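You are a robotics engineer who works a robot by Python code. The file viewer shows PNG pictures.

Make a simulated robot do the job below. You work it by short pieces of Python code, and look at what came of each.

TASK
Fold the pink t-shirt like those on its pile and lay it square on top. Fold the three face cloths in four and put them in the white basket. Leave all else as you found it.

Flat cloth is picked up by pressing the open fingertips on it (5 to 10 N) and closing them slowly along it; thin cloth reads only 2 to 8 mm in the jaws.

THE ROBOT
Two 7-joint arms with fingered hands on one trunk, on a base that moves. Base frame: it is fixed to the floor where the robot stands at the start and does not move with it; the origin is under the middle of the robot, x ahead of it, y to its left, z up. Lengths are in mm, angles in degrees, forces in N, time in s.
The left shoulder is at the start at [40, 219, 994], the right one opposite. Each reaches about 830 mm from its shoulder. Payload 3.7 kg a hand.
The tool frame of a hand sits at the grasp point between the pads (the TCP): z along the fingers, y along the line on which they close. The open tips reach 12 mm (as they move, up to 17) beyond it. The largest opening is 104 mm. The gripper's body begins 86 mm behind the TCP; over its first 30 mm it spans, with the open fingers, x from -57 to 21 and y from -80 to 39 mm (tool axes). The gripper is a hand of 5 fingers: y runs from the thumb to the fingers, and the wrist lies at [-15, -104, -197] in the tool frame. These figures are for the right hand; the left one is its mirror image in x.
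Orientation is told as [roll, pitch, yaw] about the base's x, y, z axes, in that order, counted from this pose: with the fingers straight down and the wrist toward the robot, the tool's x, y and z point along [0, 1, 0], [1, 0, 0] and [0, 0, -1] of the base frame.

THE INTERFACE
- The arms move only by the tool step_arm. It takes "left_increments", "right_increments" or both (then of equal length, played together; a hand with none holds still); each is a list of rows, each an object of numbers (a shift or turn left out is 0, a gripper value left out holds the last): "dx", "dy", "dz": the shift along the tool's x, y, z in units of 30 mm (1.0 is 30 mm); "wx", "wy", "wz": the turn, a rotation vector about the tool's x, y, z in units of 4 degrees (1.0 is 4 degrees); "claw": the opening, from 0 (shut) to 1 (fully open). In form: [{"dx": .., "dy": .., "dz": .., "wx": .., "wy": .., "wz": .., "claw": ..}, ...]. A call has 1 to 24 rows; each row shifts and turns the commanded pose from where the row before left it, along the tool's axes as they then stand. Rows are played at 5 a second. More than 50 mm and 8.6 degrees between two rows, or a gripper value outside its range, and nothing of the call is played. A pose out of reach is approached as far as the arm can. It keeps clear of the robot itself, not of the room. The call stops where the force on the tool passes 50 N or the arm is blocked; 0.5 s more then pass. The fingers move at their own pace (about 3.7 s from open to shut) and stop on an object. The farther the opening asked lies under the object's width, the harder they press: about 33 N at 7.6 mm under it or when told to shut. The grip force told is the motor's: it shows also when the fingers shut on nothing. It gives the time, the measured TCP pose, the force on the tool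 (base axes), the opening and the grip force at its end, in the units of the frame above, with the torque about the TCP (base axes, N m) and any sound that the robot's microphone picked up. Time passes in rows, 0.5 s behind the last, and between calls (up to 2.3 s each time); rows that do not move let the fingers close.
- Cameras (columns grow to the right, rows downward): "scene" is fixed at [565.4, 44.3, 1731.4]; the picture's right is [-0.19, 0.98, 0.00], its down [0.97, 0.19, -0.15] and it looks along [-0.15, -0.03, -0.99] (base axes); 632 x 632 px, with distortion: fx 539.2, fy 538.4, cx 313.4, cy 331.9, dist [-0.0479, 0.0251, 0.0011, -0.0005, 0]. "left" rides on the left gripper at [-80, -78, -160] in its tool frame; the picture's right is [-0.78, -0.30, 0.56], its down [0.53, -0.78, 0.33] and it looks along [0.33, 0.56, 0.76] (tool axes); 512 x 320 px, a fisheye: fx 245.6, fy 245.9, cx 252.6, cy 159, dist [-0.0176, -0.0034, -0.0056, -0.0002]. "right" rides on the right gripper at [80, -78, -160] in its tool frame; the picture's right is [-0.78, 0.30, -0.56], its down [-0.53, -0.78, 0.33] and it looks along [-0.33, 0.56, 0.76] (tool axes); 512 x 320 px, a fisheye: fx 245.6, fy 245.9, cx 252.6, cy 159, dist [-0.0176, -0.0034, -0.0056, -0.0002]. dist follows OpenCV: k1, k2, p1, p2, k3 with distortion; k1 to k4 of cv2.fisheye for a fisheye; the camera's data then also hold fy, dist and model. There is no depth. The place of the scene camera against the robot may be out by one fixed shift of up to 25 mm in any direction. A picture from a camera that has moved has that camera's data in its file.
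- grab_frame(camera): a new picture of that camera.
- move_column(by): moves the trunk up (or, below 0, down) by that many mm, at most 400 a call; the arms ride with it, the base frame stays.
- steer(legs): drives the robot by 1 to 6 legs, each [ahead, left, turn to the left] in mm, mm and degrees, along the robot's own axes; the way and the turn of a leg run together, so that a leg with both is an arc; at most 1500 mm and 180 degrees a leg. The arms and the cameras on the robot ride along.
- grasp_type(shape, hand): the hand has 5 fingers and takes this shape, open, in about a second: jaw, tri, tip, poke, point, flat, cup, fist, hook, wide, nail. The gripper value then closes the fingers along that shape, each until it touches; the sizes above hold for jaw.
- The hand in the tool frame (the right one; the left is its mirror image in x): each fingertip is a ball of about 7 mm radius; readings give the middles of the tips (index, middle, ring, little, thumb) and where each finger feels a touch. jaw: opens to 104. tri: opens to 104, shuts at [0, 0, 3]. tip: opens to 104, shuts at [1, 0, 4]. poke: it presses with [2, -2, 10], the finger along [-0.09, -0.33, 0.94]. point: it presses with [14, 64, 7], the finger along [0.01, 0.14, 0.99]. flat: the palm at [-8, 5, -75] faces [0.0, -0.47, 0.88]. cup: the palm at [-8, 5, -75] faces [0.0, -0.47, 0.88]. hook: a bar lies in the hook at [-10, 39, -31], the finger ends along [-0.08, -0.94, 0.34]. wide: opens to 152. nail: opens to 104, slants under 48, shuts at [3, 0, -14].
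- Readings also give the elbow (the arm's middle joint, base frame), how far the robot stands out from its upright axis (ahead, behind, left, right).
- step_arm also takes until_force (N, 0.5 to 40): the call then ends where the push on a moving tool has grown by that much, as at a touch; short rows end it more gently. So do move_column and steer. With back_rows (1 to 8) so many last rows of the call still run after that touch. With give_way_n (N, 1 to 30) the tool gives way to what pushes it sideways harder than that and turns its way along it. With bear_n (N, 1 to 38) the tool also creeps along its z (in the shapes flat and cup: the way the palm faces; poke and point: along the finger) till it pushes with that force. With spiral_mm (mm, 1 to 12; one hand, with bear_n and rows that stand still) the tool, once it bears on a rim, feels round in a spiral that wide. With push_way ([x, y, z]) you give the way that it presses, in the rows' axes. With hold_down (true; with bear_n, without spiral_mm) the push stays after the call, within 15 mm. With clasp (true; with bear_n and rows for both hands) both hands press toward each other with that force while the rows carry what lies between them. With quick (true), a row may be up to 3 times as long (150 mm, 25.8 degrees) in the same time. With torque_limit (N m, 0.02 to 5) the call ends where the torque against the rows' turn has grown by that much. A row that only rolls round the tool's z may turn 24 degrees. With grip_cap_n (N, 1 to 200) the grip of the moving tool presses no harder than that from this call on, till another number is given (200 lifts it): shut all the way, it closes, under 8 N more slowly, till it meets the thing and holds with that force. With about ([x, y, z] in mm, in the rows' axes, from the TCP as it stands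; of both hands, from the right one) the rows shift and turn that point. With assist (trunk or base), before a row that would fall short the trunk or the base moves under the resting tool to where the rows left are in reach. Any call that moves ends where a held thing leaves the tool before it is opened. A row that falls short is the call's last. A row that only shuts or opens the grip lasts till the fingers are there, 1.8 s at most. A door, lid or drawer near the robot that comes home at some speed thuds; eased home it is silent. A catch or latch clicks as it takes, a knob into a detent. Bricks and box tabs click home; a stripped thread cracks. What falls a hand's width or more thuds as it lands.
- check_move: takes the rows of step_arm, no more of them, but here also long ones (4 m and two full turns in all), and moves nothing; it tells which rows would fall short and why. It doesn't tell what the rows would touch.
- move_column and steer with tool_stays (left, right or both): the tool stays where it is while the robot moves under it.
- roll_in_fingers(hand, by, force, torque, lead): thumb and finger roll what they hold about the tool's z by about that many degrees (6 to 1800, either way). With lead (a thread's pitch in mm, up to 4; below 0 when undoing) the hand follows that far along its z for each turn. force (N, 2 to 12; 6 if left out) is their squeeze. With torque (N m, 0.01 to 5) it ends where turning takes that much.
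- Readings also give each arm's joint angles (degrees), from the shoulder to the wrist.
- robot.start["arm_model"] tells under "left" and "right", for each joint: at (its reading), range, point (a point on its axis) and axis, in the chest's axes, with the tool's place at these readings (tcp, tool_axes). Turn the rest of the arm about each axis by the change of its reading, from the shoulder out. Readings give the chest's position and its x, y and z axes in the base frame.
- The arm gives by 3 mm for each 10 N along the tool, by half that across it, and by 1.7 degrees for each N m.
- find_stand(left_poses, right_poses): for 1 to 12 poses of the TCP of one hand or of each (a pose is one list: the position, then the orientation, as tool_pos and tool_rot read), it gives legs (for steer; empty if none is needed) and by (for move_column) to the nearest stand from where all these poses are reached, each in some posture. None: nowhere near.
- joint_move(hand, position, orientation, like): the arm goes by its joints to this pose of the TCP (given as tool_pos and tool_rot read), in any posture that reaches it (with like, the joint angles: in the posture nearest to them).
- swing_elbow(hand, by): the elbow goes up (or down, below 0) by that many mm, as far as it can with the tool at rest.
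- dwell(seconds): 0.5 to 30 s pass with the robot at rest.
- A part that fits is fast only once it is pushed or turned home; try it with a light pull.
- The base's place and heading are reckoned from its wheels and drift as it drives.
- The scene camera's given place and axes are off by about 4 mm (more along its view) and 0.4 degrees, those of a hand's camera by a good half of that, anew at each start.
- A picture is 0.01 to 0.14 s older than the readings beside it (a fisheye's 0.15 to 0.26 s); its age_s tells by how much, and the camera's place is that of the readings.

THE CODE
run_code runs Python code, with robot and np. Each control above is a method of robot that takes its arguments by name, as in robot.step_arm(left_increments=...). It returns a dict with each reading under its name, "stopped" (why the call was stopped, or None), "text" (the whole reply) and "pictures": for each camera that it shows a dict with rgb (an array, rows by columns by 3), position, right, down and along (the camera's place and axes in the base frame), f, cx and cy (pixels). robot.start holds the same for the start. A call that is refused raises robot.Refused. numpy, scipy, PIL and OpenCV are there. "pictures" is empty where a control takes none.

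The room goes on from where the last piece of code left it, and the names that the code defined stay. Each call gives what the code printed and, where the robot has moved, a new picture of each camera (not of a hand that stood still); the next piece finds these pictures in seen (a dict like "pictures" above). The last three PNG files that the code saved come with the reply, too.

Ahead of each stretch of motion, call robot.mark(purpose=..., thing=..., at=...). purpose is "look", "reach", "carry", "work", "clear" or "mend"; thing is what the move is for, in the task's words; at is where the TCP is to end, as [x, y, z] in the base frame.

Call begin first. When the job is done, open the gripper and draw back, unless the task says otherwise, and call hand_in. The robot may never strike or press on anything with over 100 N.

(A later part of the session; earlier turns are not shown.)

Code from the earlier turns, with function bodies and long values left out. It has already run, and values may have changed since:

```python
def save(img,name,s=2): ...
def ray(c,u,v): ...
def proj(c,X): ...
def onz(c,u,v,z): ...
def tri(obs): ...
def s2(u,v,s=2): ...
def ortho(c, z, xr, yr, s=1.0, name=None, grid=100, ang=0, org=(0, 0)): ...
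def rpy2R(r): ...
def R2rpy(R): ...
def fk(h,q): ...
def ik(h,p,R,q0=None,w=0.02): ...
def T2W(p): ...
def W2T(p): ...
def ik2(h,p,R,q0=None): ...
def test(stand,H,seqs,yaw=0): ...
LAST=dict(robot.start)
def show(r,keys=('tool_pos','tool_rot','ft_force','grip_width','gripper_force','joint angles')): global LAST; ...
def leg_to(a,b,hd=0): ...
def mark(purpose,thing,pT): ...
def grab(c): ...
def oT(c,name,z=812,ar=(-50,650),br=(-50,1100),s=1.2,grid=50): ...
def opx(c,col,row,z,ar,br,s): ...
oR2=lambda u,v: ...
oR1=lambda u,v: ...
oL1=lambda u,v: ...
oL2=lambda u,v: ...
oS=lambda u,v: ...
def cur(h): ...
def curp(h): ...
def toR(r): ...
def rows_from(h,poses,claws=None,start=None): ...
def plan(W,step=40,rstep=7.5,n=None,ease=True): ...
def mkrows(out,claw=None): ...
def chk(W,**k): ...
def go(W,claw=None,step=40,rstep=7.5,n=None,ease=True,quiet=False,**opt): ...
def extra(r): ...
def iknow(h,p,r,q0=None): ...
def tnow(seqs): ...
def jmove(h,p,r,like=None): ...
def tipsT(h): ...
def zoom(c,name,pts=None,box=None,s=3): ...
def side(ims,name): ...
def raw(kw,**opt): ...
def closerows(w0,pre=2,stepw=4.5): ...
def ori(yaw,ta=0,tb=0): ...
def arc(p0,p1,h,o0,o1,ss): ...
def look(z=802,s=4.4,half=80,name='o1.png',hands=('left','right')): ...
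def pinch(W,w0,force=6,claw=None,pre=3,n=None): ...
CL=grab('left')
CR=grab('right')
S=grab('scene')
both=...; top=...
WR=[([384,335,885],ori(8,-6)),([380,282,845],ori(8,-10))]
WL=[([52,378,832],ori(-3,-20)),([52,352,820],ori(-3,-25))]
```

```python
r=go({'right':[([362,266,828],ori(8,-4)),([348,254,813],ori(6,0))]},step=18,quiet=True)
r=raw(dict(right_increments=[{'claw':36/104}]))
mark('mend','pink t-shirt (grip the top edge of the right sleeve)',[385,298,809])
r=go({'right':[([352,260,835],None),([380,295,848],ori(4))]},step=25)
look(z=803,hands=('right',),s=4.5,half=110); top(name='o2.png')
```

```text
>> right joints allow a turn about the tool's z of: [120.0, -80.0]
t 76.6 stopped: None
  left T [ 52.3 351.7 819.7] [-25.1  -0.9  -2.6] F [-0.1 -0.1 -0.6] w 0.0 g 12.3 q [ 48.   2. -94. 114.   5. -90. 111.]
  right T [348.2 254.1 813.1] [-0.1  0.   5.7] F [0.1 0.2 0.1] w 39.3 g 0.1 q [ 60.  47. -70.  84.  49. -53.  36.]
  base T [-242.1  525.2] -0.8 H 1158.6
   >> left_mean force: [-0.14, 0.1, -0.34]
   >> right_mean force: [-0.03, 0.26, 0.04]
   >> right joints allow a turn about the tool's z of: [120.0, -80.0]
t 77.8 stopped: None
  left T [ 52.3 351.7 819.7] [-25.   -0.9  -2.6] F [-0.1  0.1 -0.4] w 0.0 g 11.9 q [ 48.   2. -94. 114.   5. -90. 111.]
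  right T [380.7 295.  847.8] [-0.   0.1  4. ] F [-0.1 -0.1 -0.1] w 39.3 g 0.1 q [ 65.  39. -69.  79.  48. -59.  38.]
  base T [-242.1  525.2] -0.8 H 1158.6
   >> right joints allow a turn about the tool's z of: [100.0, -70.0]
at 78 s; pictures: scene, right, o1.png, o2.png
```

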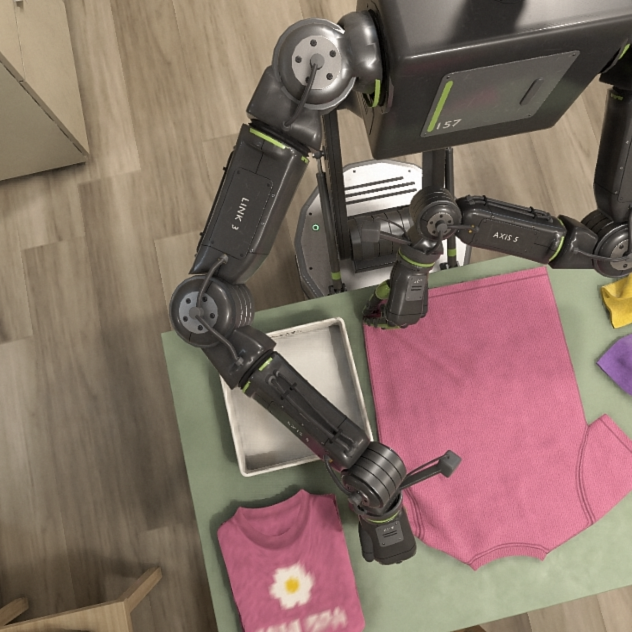

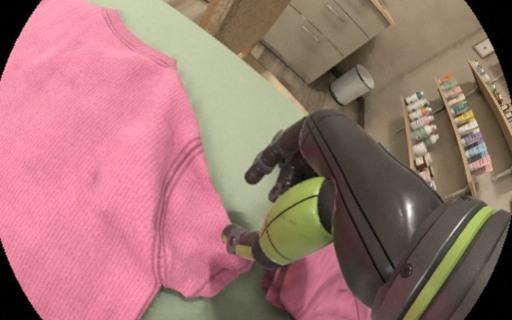

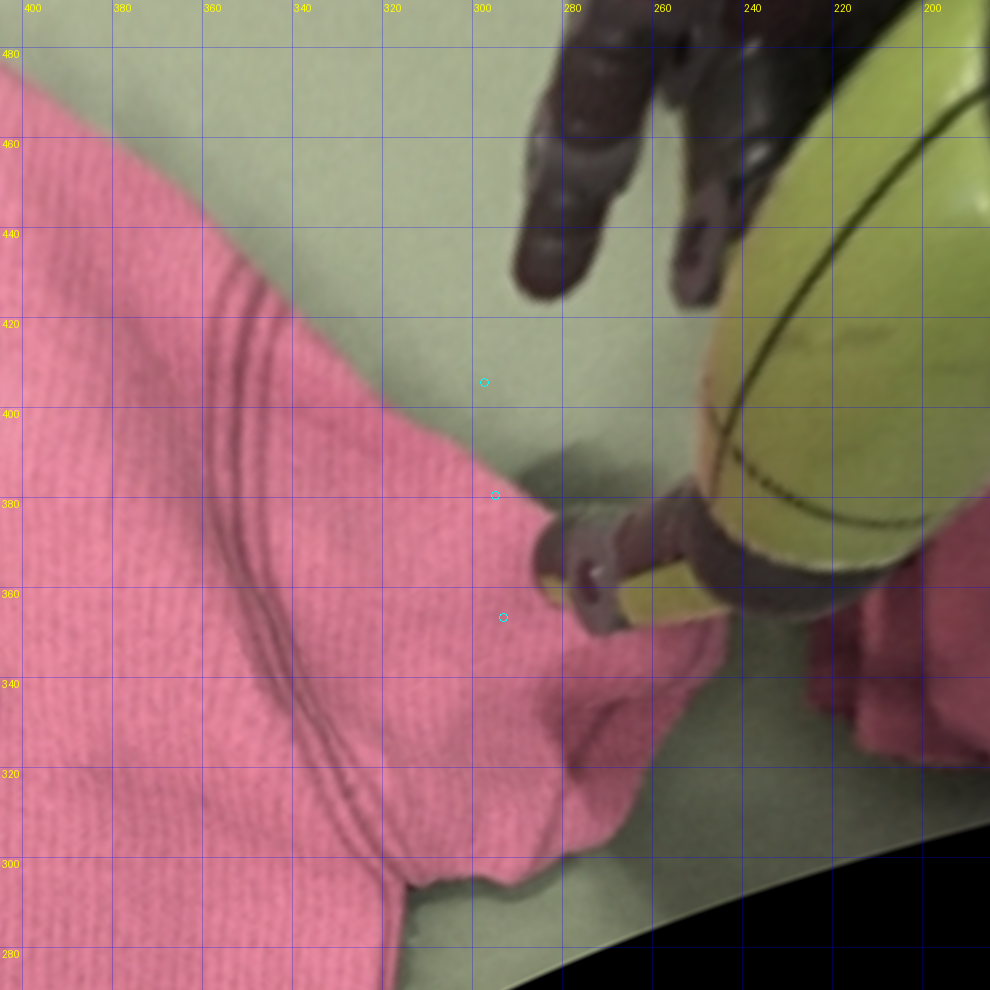

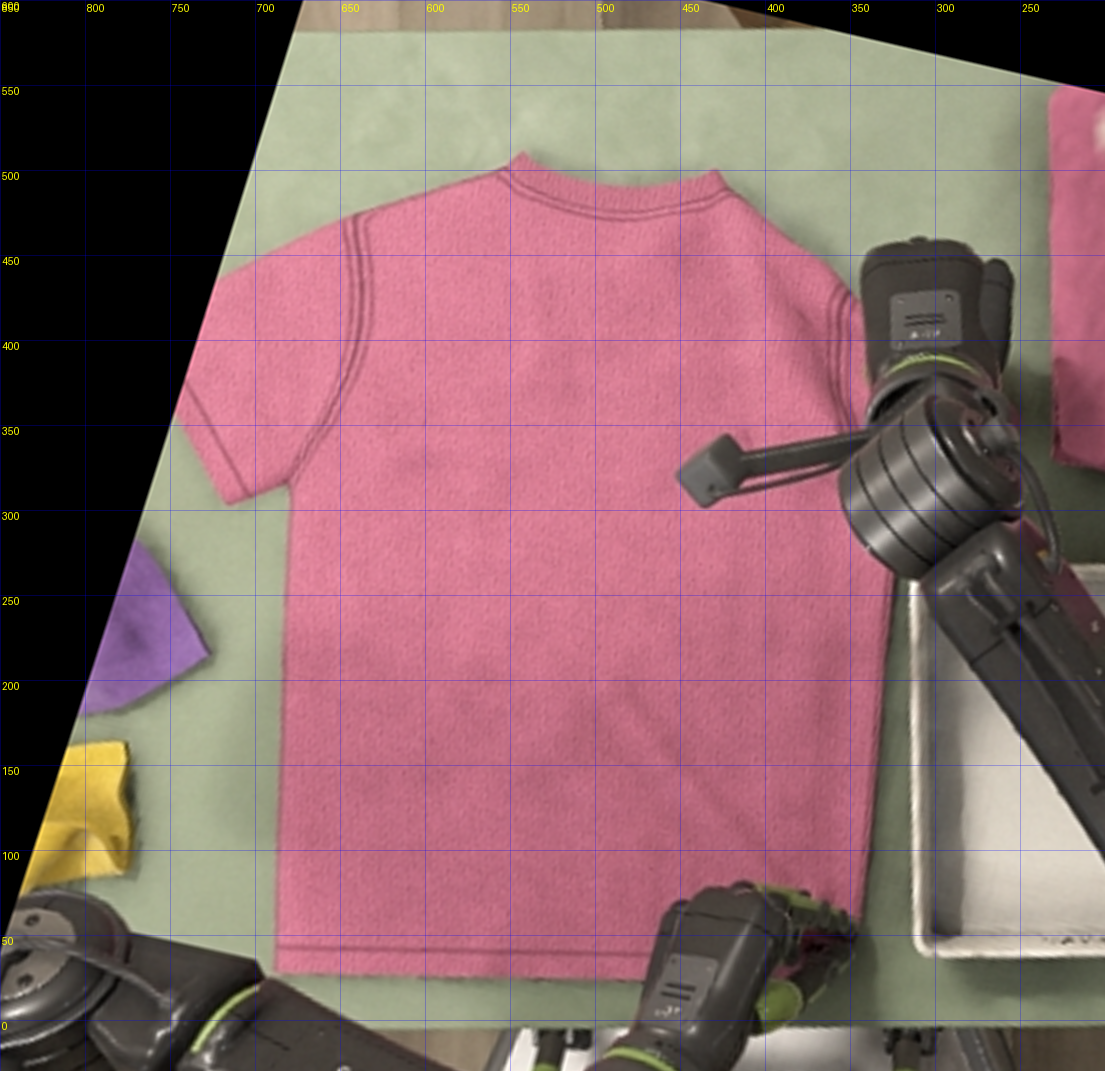

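```python
r=pinch({'right':[([366,289,830],ori(0)),([364,288,812],None)]},34,claw=33,pre=4,force=7)
print(LAST['right_fingertips'])
r=go({'right':[([385,286,830],None)]},step=12)
look(z=803,hands=('right',),s=4.5,half=110); zoom(CR,'c.png',None,(130,110,310,300),5)
```

```text
>> right joints allow a turn about the tool's z of: [100.0, -80.0]
t 83.8 stopped: None
  left T [ 52.  351.6 819.7] [-25.1  -0.9  -2.6] F [-0.1  0.1 -0.4] w 0.0 g 11.7 q [ 48.   2. -94. 114.   5. -90. 111.]
  right T [364.3 288.  805.7] [ 0.2 -0.4  0.2] F [-2.3 -0.6  8.1] w 14.0 g 12.0 q [ 60.  40. -71.  80.  42. -56.  46.]
  base T [-242.1  525.2] -0.8 H 1160.0
   >> left_mean force: [-0.08, 0.0, -0.37]
   >> right_mean force: [-0.51, -0.27, 5.94]
   >> right joints allow a turn about the tool's z of: [100.0, -80.0]
[[1.4, 8.4, 1.6], [-7.5, -2.4, -58.6], [-25.3, -5.7, -65.4], [-37.4, -5.9, -70.7], [0.7, -6.9, 1.4]]
t 85.0 stopped: None
  left T [ 52.7 351.6 819.6] [-25.   -0.9  -2.5] F [ 1.1 -0.2 -0.2] w 0.0 g 12.0 q [ 48.   2. -94. 114.   5. -90. 111.]
  right T [384.1 285.9 824.8] [ 0.1 -0.2  0.2] F [-1.6  0.3 -0.2] w 13.8 g 12.1 q [ 63.  38. -70.  76.  45. -57.  42.]
  base T [-242.   525.3] -0.8 H 1159.8
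   >> right joints allow a turn about the tool's z of: [90.0, -70.0]
at 85 s; pictures: scene, right, o1.png, c.png
```

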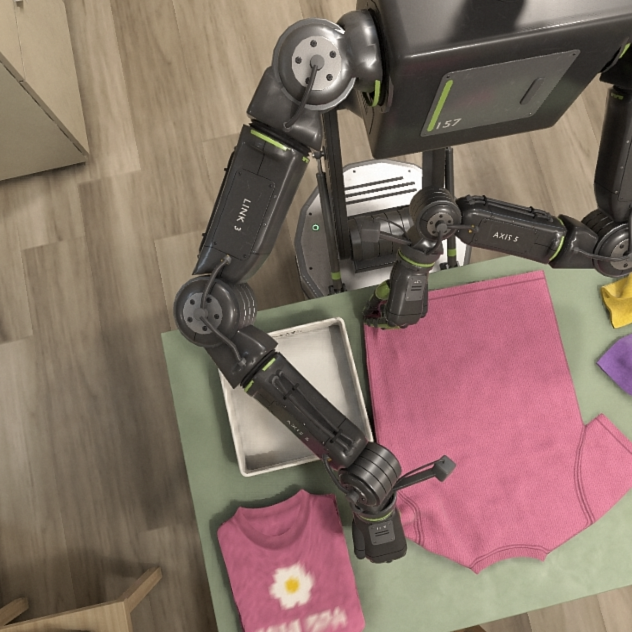

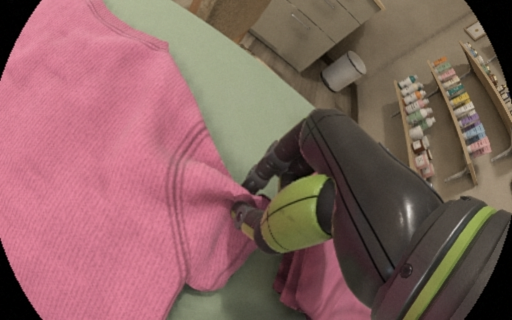

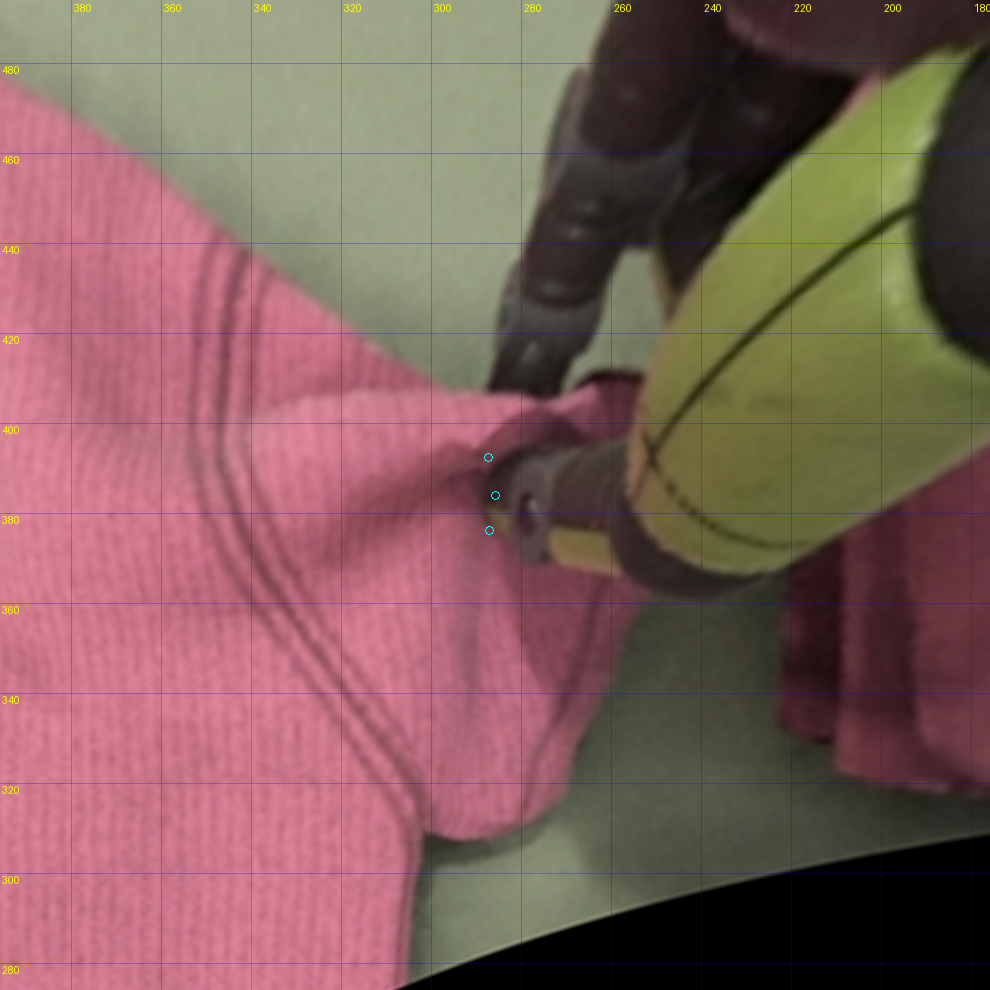

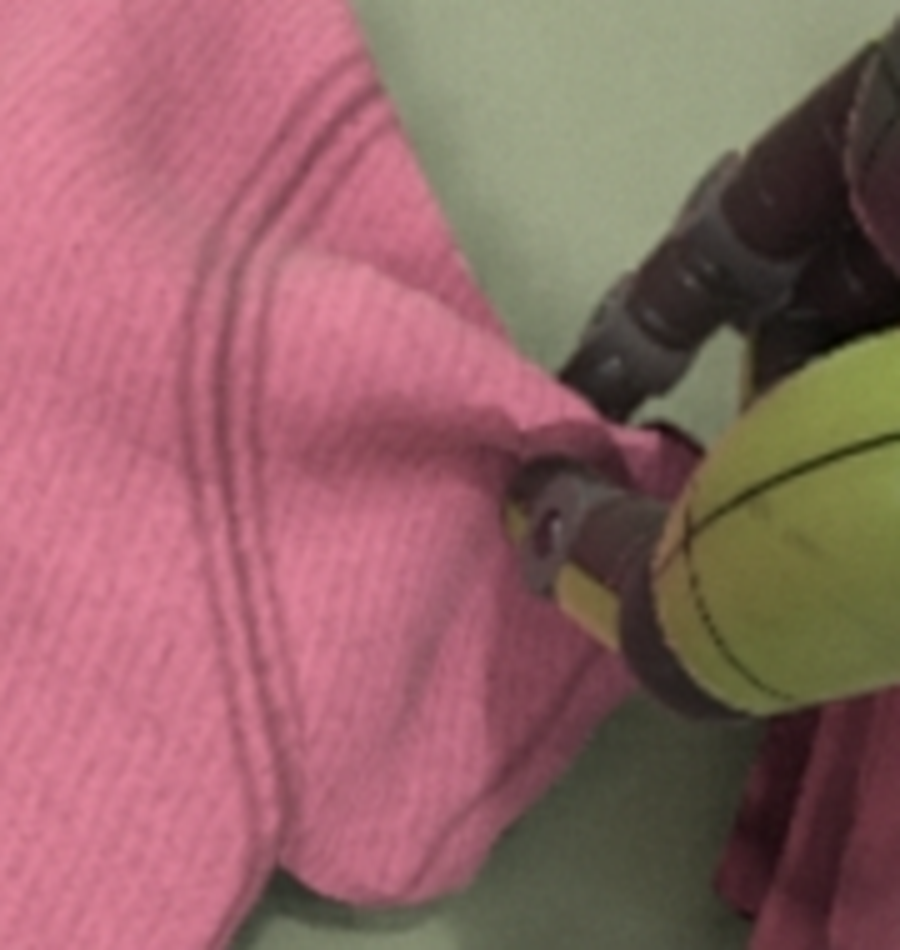

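```python
mark('work','pink t-shirt (fold right side in)',[386,478,820])
WR=[([383,325,840],ori(0,-15)),([384,385,850],ori(0,-28)),([385,440,842],ori(0,-35)),([386,468,826],ori(0,-38))]
WL=[([53,376,824],ori(-3,-38)),([53,410,828],ori(-3,-45)),([53,445,826],ori(-3,-48)),([53,463,820],ori(-3,-48))]
r=chk({'right':WR,'left':WL},step=16)
if 'every row' in r['text']:
    r=go({'right':WR,'left':WL},step=16)
    top();both()
```

```text
13 rows: every row is in reach
left fingertips at the last pose, as now bent (base frame): [[349.0, 204.0, 818.0], [319.0, 249.0, 853.0], [312.0, 264.0, 845.0], [306.0, 275.0, 840.0], [335.0, 199.0, 817.0]]
right fingertips at the last pose, as now bent (base frame): [[651.0, 347.0, 823.0], [630.0, 370.0, 877.0], [632.0, 361.0, 893.0], [633.0, 354.0, 904.0], [637.0, 340.0, 825.0]]
t 88.7 stopped: None
  left T [ 52.6 464.  820.1] [-48.   -2.4  -2.1] F [ 1.2 -0.4 -0.2] w 0.0 g 12.2 q [ 39.  37. -95. 130. -17. -57. 127.]
  right T [386.6 468.7 826.4] [-38.3   0.   -0.3] F [-1.7  0.8  1.4] w 13.7 g 11.8 q [ 70.  -9. -88.  42.  22. -83.  47.]
  base T [-242.1  525.2] -0.8 H 1159.3
   >> left joints allow a turn about the tool's z of: [50.0, -100.0]
   >> right joints allow a turn about the tool's z of: [20.0, -60.0]
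at 89 s; pictures: scene, right, left, o1.png, c.png
```

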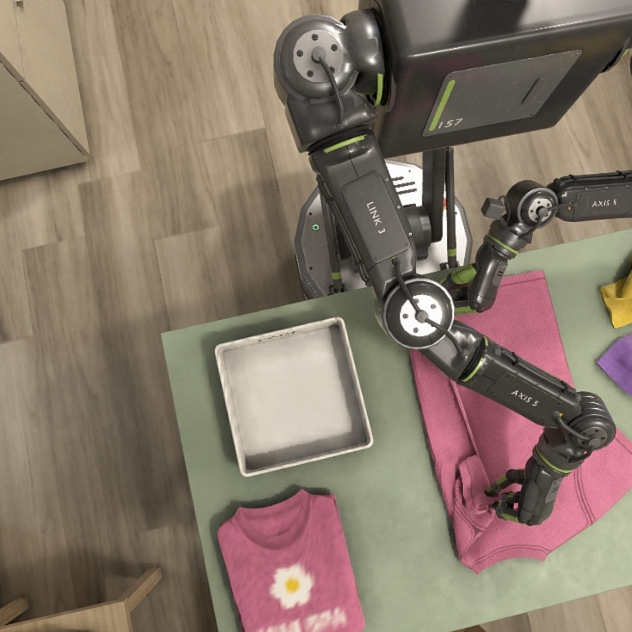

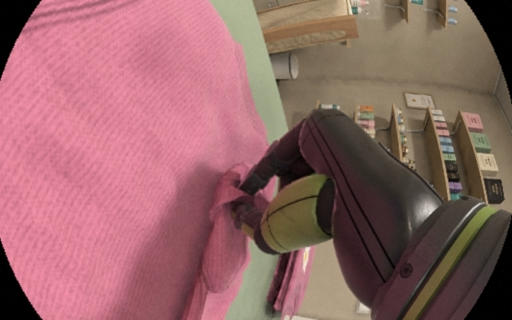

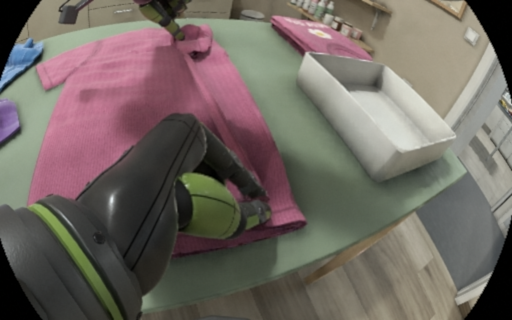

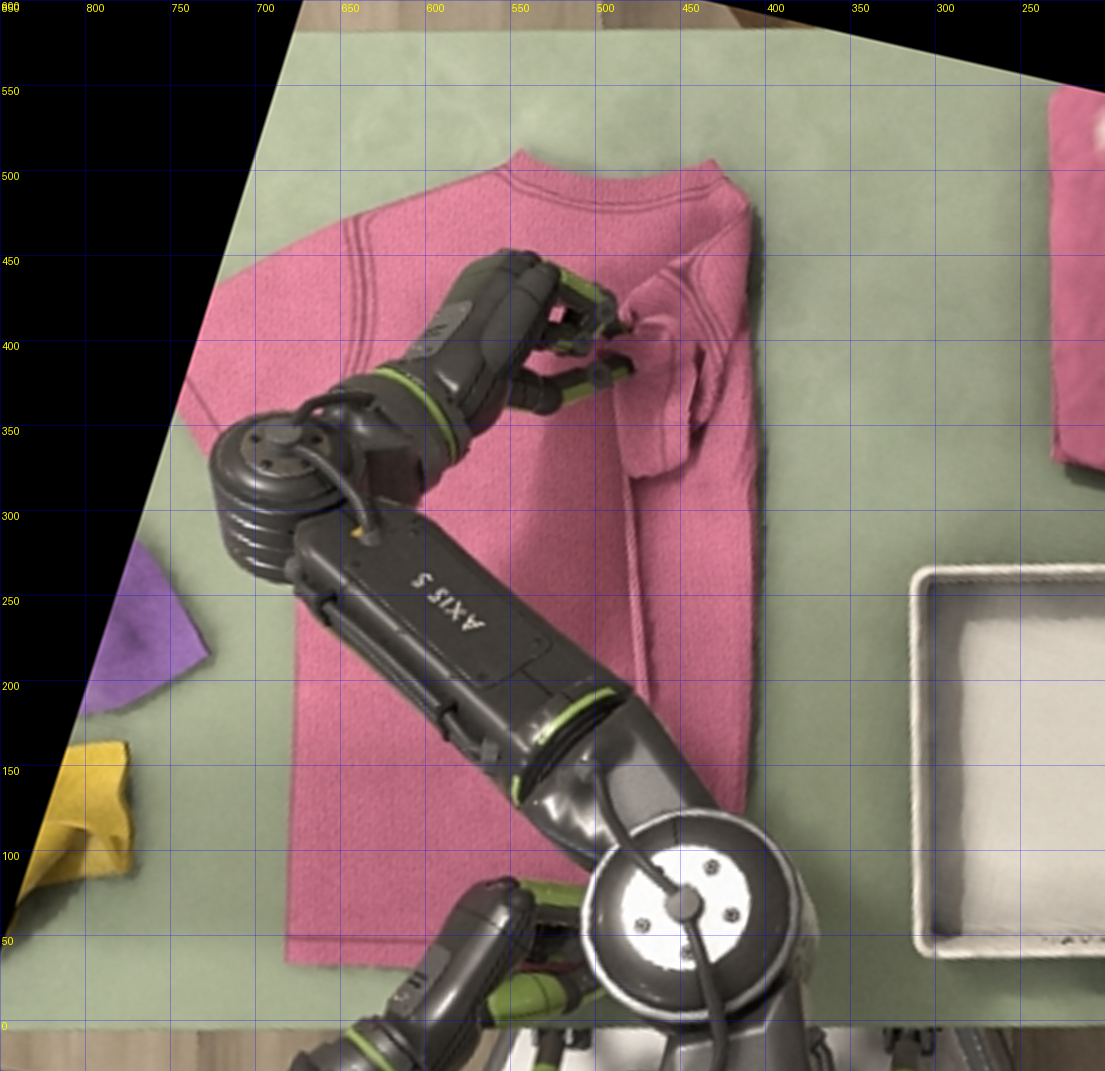

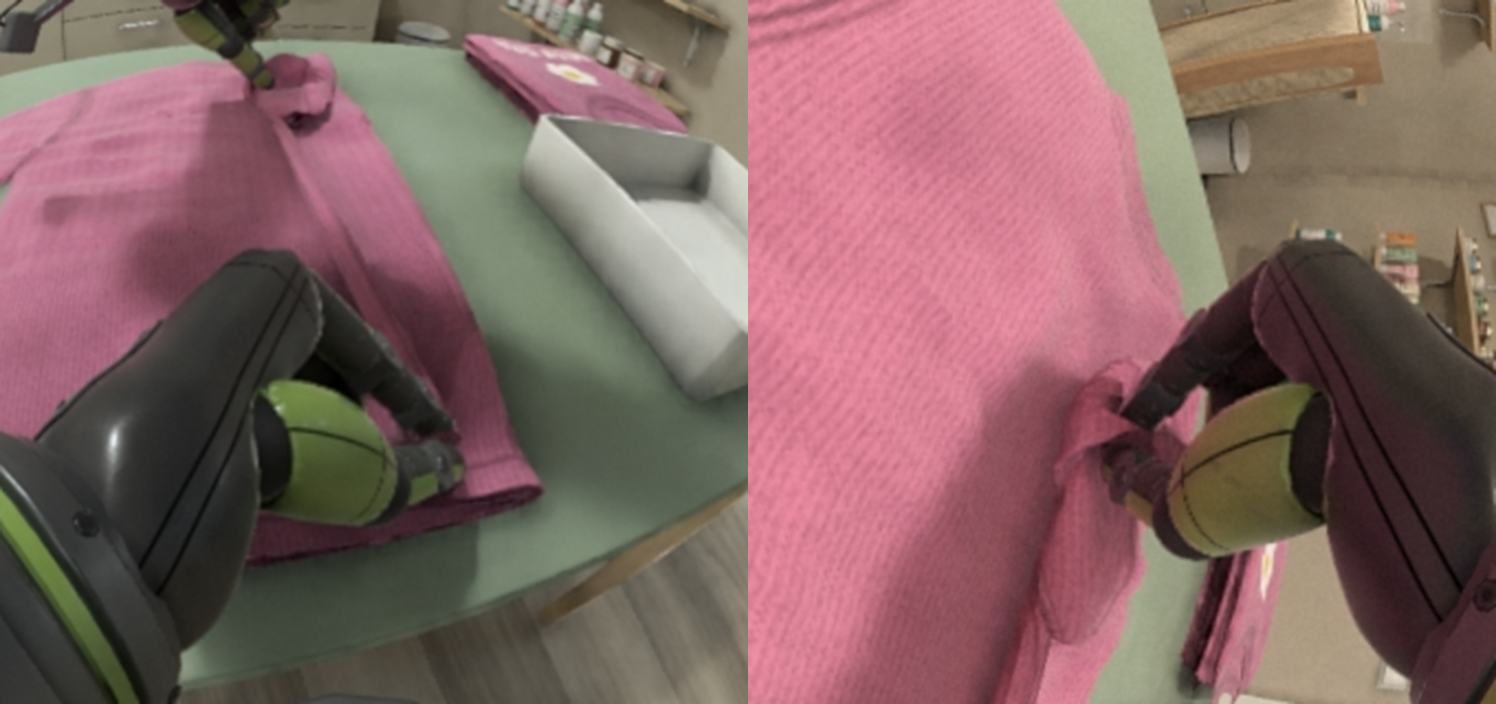

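```python
side([zoom(CL,None,None,(200,150,330,270),6),oT(CL,None,z=803,ar=(0,240),br=(360,560),s=3.2,grid=20)],'c.png')
```

```text
at 89 s; pictures: c.png
```

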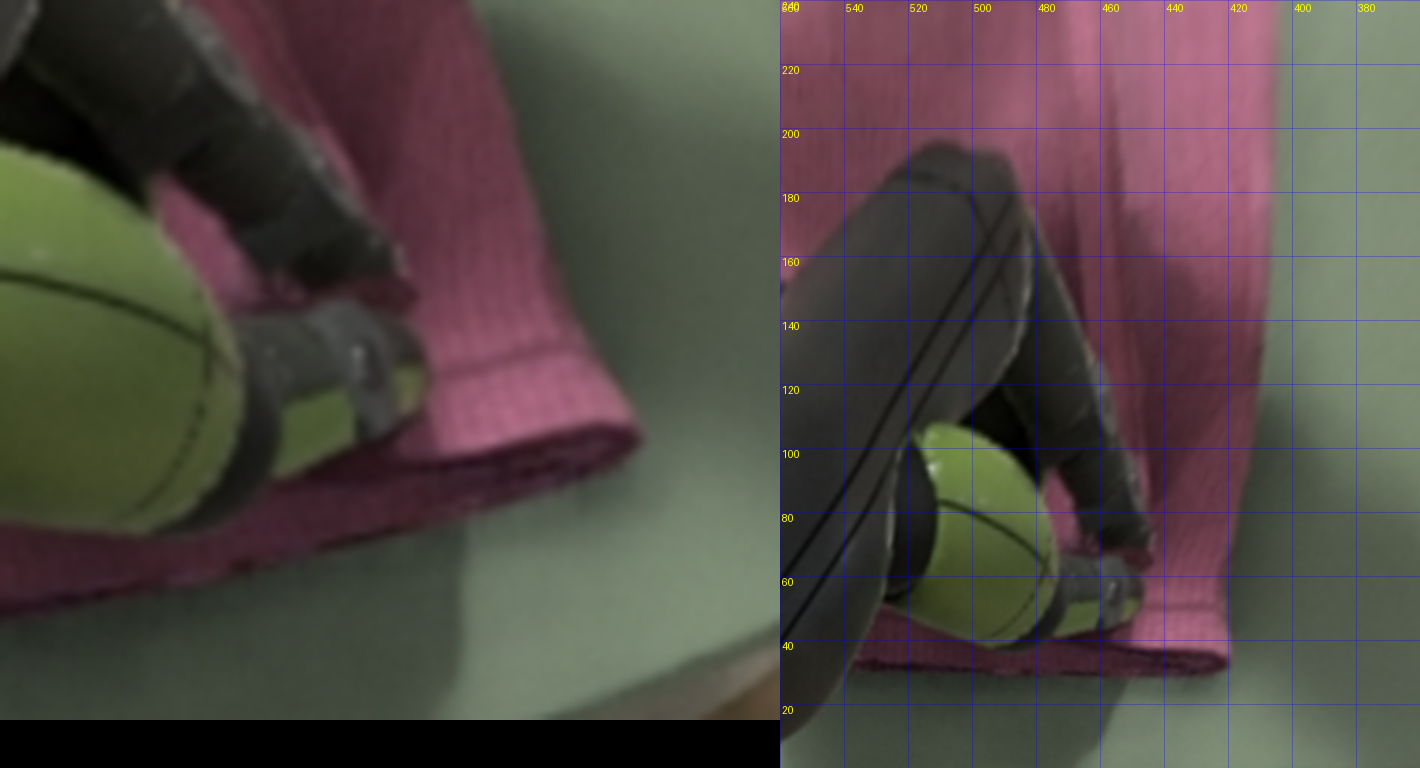

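```python
mark('clear','pink t-shirt',[330,470,920])
r=go({'right':[([384,472,819],None)],'left':[([54,470,816],None)]},n=2,quiet=True)
r=raw(dict(left_increments=[{'claw':.3}],right_increments=[{'claw':.38}]))
r=go({'right':[([384,495,850],None),([320,450,930],ori(5,-5)),([230,440,960],ori(10))],'left':[([54,500,845],None),([110,680,930],ori(-5,-15)),([270,760,930],ori(-5))]},step=40)
top(z=805);both()
```

```text
>> left joints allow a turn about the tool's z of: [320.0, -100.0]
   >> right joints allow a turn about the tool's z of: [20.0, -60.0]
t 91.0 stopped: None
  left T [ 54.2 469.5 815.7] [-48.   -2.3  -2.1] F [ 0.1 -0.1 -0.3] w 31.9 g 0.0 q [ 39.  38. -95. 130. -17. -55. 127.]
  right T [383.8 472.  818.3] [-38.3   0.   -0.3] F [-0.3  1.1  1.5] w 40.7 g 0.0 q [ 69.  -9. -88.  41.  21. -83.  47.]
  base T [-242.1  525.2] -0.8 H 1159.3
   >> left_mean force: [0.39, -0.13, -0.3]
   >> right_mean force: [-0.96, 0.74, 1.66]
   >> left joints allow a turn about the tool's z of: [320.0, -100.0]
   >> right joints allow a turn about the tool's z of: [20.0, -60.0]
t 92.1 stopped: None
  left T [ 59.6 538.8 869.6] [-40.8  -2.2  -3. ] F [-0.4 -0.6 -0.5] w 31.9 g 0.0 q [ 50.  51. -95. 144.  -2. -59. 120.]
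  right T [376.  485.3 880.5] [-28.6   0.5   1.5] F [-0.1  0.9  1. ] w 40.8 g 0.0 q [ 74.  -1. -82.  59.  27. -88.  48.]
  base T [-242.   525.2] -0.8 H 1160.8
   >> left hand out of reach, approached as far as the arm can: row 3 (row 3: joint 4 at its end (1 is at the shoulder); short by 17.0 mm and 2.0 degrees)
   >> left joints allow a turn about the tool's z of: [320.0, 0.0]
   >> right joints allow a turn about the tool's z of: [40.0, -70.0]
at 92 s; pictures: scene, right, left, o1.png, c.png
```

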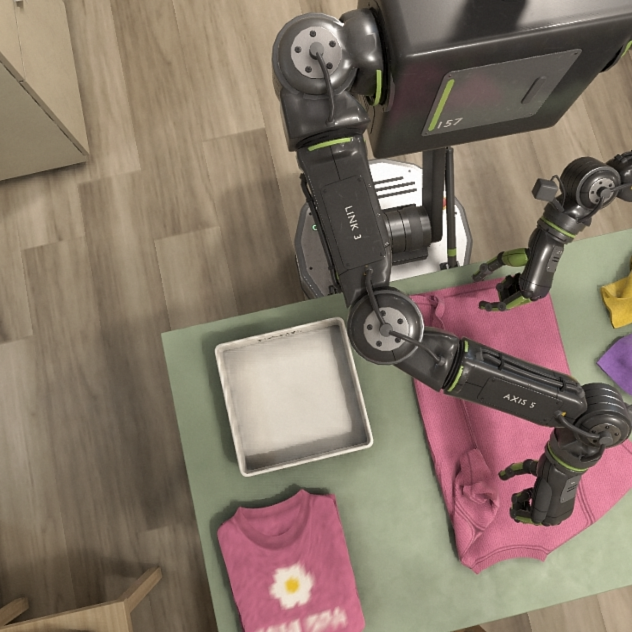

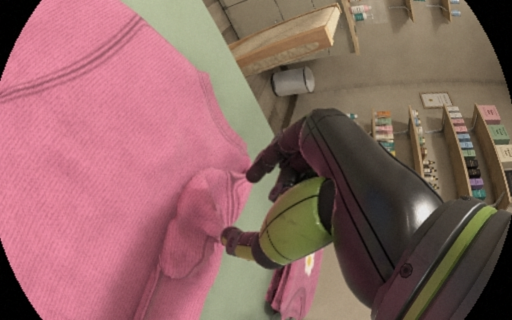

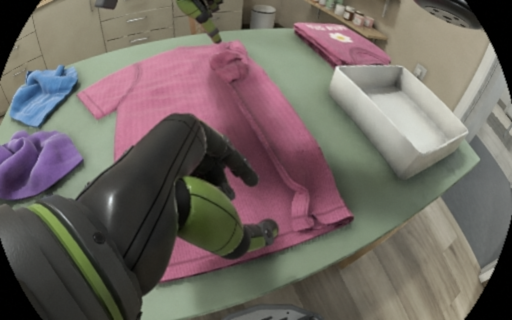

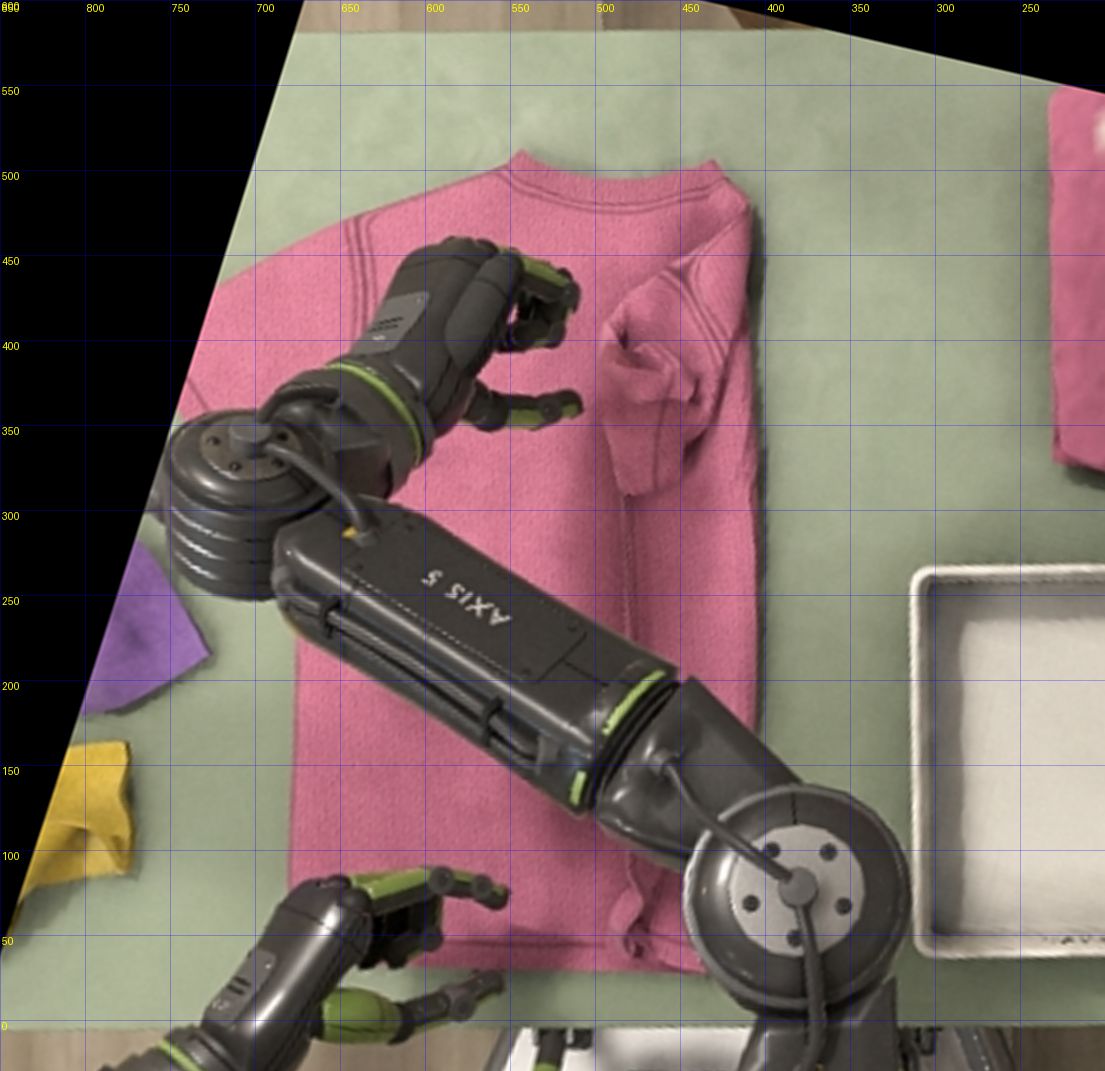

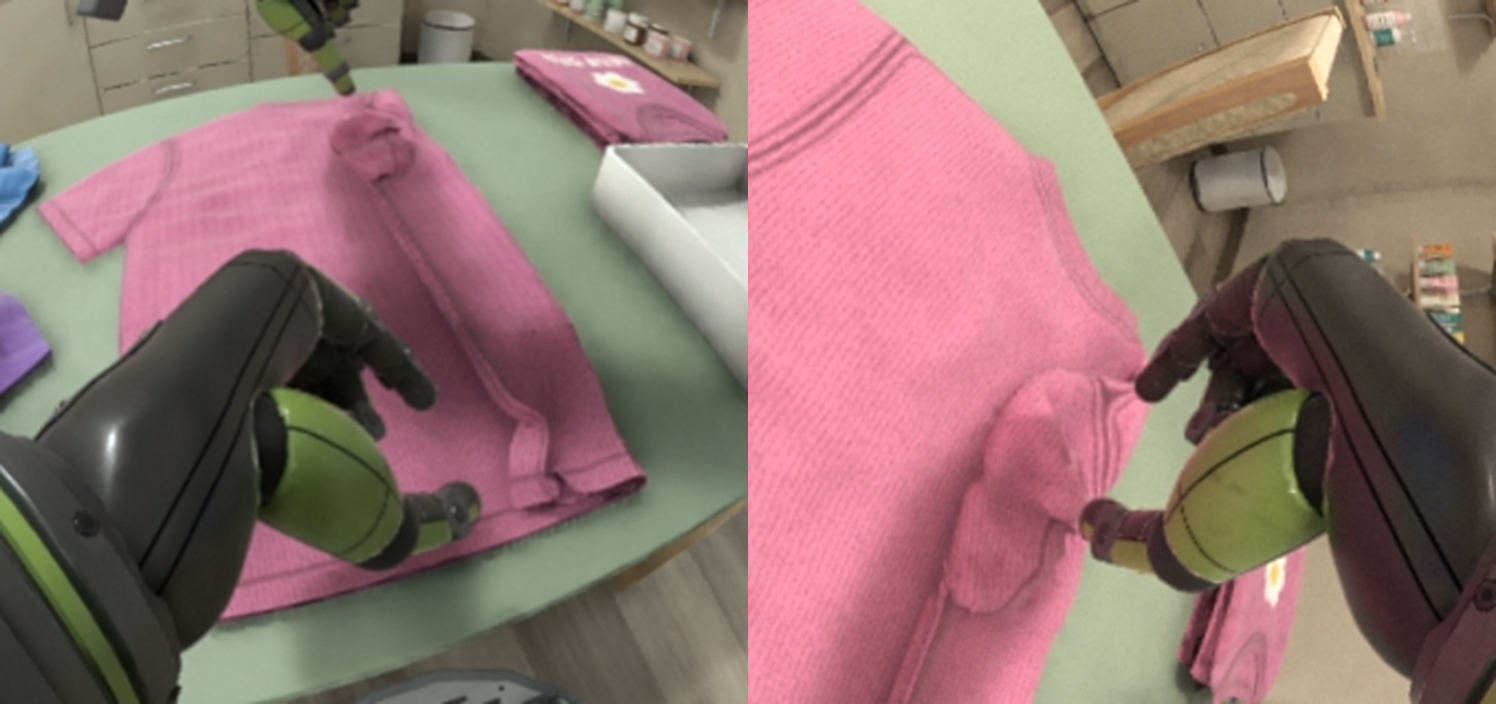

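```python
side([oT(S,None,z=815,ar=(280,500),br=(390,540),s=4,grid=20),oT(CR,None,z=815,ar=(280,500),br=(390,540),s=4,grid=20)],'o1.png')
side([zoom(CL,None,None,(190,30,280,110),8),zoom(CR,None,None,(145,150,265,290),5)],'c.png')
```

```text
at 92 s; pictures: o1.png, c.png
```

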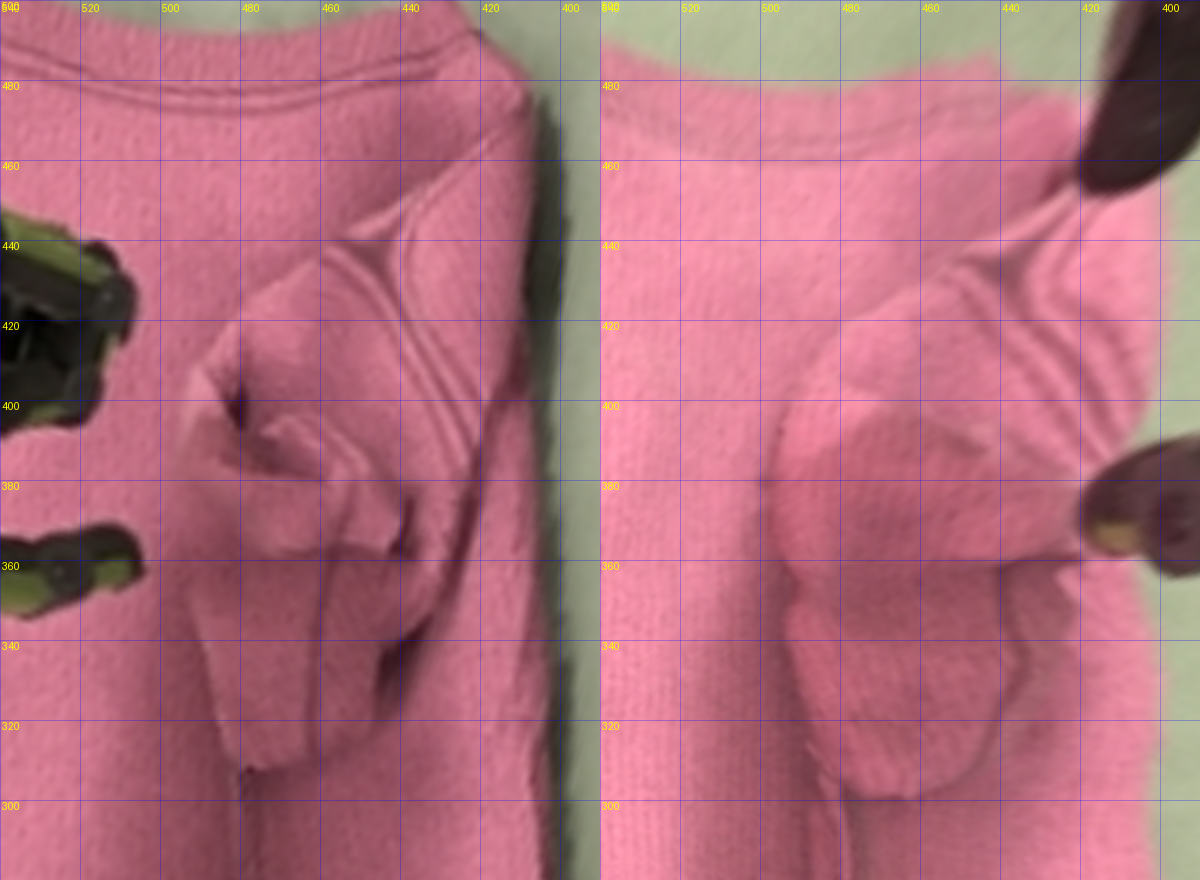

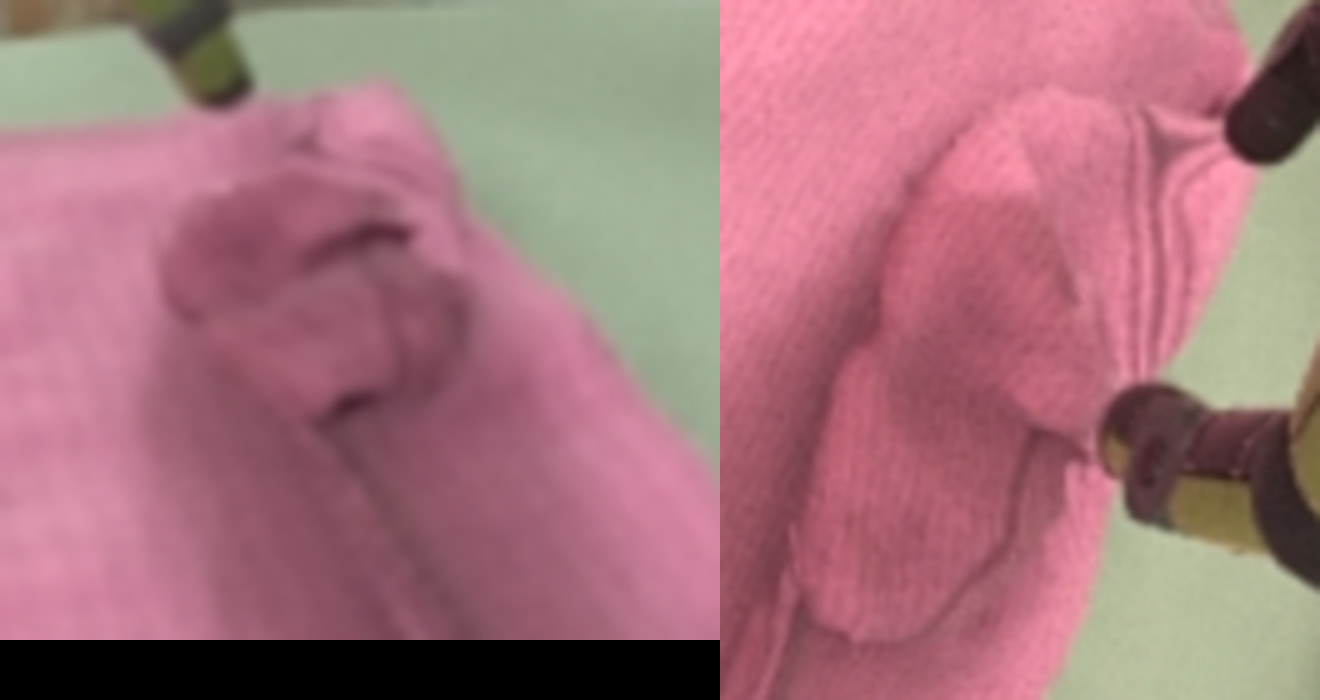

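```python
def checked(W,**k):
    out=plan(W,**k); n=len(next(iter(out.values())))
    idx=np.unique(np.linspace(0,n-1,min(n,24)).round().astype(int))
    r=robot.check_move(**mkrows({h:[o[i] for i in idx] for h,o in out.items()}))
    ok='every row is in reach' in r['text']
    if not ok: print('CHECK:',n,r['text'].split('\nleft fingertips')[0].split('\nright fingertips')[0])
    return ok
_go=go
class Short(Exception): pass
def go(W,claw=None,step=40,rstep=7.5,n=None,ease=True,quiet=False,force=False,**opt):
    if not force and not checked(W,step=step,rstep=rstep,n=n,ease=ease): raise Short('not moved')
    return _go(W,claw,step,rstep,n,ease,quiet,**opt)
def extra(r):
    for l in r['text'].split('\n'):
        k=l.split(':')[0]
        if k not in robot.start and l.strip() and 'joints allow' not in l and 'mean force' not in l: print('   >>',l)
mark('reach','pink t-shirt (right sleeve tip)',[370,446,826])
r=go({'right':[([372,462,872],ori(3,-5)),([370,447,856],ori(3,12))],'left':[([130,640,895],ori(-5,-15)),([300,740,900],ori(-5))]},claw={'right':32},step=40)
look(z=826,hands=('right',),s=6,half=70); top(z=826,name='o2.png',ar=(280,500),br=(350,600),s=4)
```

```text
CHECK: 10 left hand would fall short: row 1, 2 (row 1: joint 4 at its end (1 is at the shoulder); short by 18.0 mm and 4.0 degrees; another posture of the arm reaches the last pose; with assist the robot looks for a place from which the rows are in reach)
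Traceback (most recent call last):
  File "code43", line 19, in <module>
    r=go({'right':[([372,462,872],ori(3,-5)),([370,447,856],ori(3,12))],'left':[([130,640,895],ori(-5,-15)),([300,740,900],ori(-5))]},claw={'right':32},step=40)
  File "code43", line 12, in go
    if not force and not checked(W,step=step,rstep=rstep,n=n,ease=ease): raise Short('not moved')
                                                                         ^^^^^^^^^^^^^^^^^^^^^^^^
Short: not moved
at 92 s; pictures: scene
```

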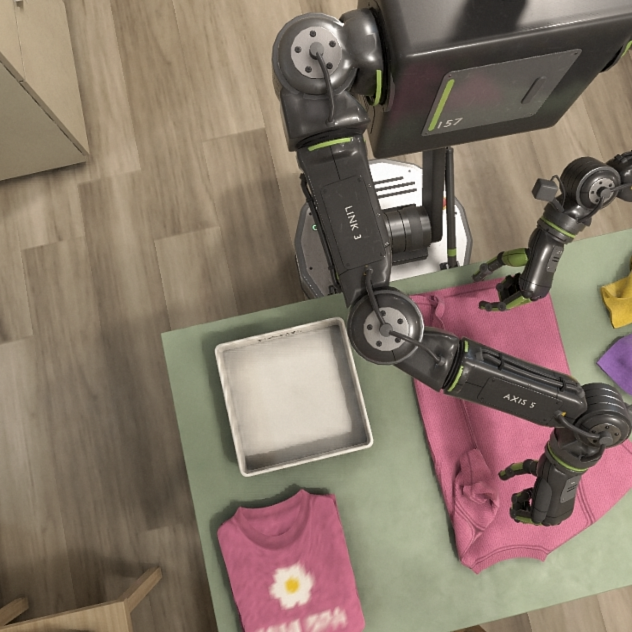

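```python
p,R=cur('left')
r=robot.check_move(left_increments=rows_from('left',[(p+np.array([40,0,0]),R)]))
print(r['text']); print([T2W(t+np.array([40,0,0])).round(0) for t in tipsT('left')])
```

```text
every row is in reach
left fingertips at the last pose, as now bent (base frame): [[375.0, 299.0, 868.0], [335.0, 326.0, 900.0], [326.0, 342.0, 895.0], [320.0, 354.0, 892.0], [332.0, 283.0, 867.0]]
[array([376., 299., 867.]), array([335., 325., 900.]), array([327., 341., 895.]), array([321., 354., 892.]), array([332., 283., 866.])]
at 92 s; pictures: scene
```

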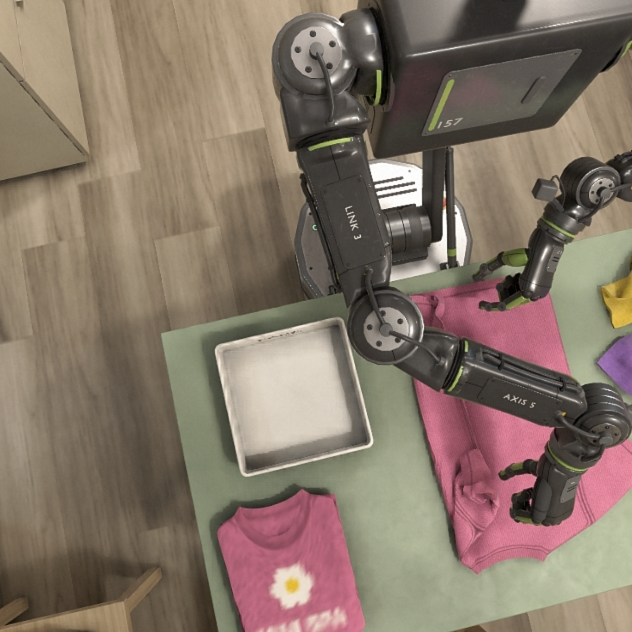

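```python
r=go({'right':[([374,474,876],ori(3,-17)),([372,460,870],ori(3,-3)),([370,447,856],ori(3,12))],'left':[([115,560,870],ori(-4,-35)),([200,660,885],ori(-5,-15)),([320,735,890],ori(-5))]},claw={'right':32},step=40)
look(z=826,hands=('right',),s=6,half=70); top(z=826,name='o2.png',ar=(280,500),br=(350,600),s=4)
```

```text
t 94.6 stopped: None
  left T [319.1 736.6 890.7] [-0.1  0.1 -5. ] F [-0.1 -0.1 -0.4] w 31.9 g 0.1 q [  88.   50. -100.  100.   55.  -56.   59.]
  right T [369.3 447.7 856.4] [12.1 -0.5  2.6] F [ 0.3 -0.5 -0.4] w 30.4 g 0.1 q [ 61.  25. -65.  80.  42. -62.  53.]
  base T [-242.1  525.2] -0.8 H 1159.9
at 95 s; pictures: scene, right, left, o1.png, o2.png
```

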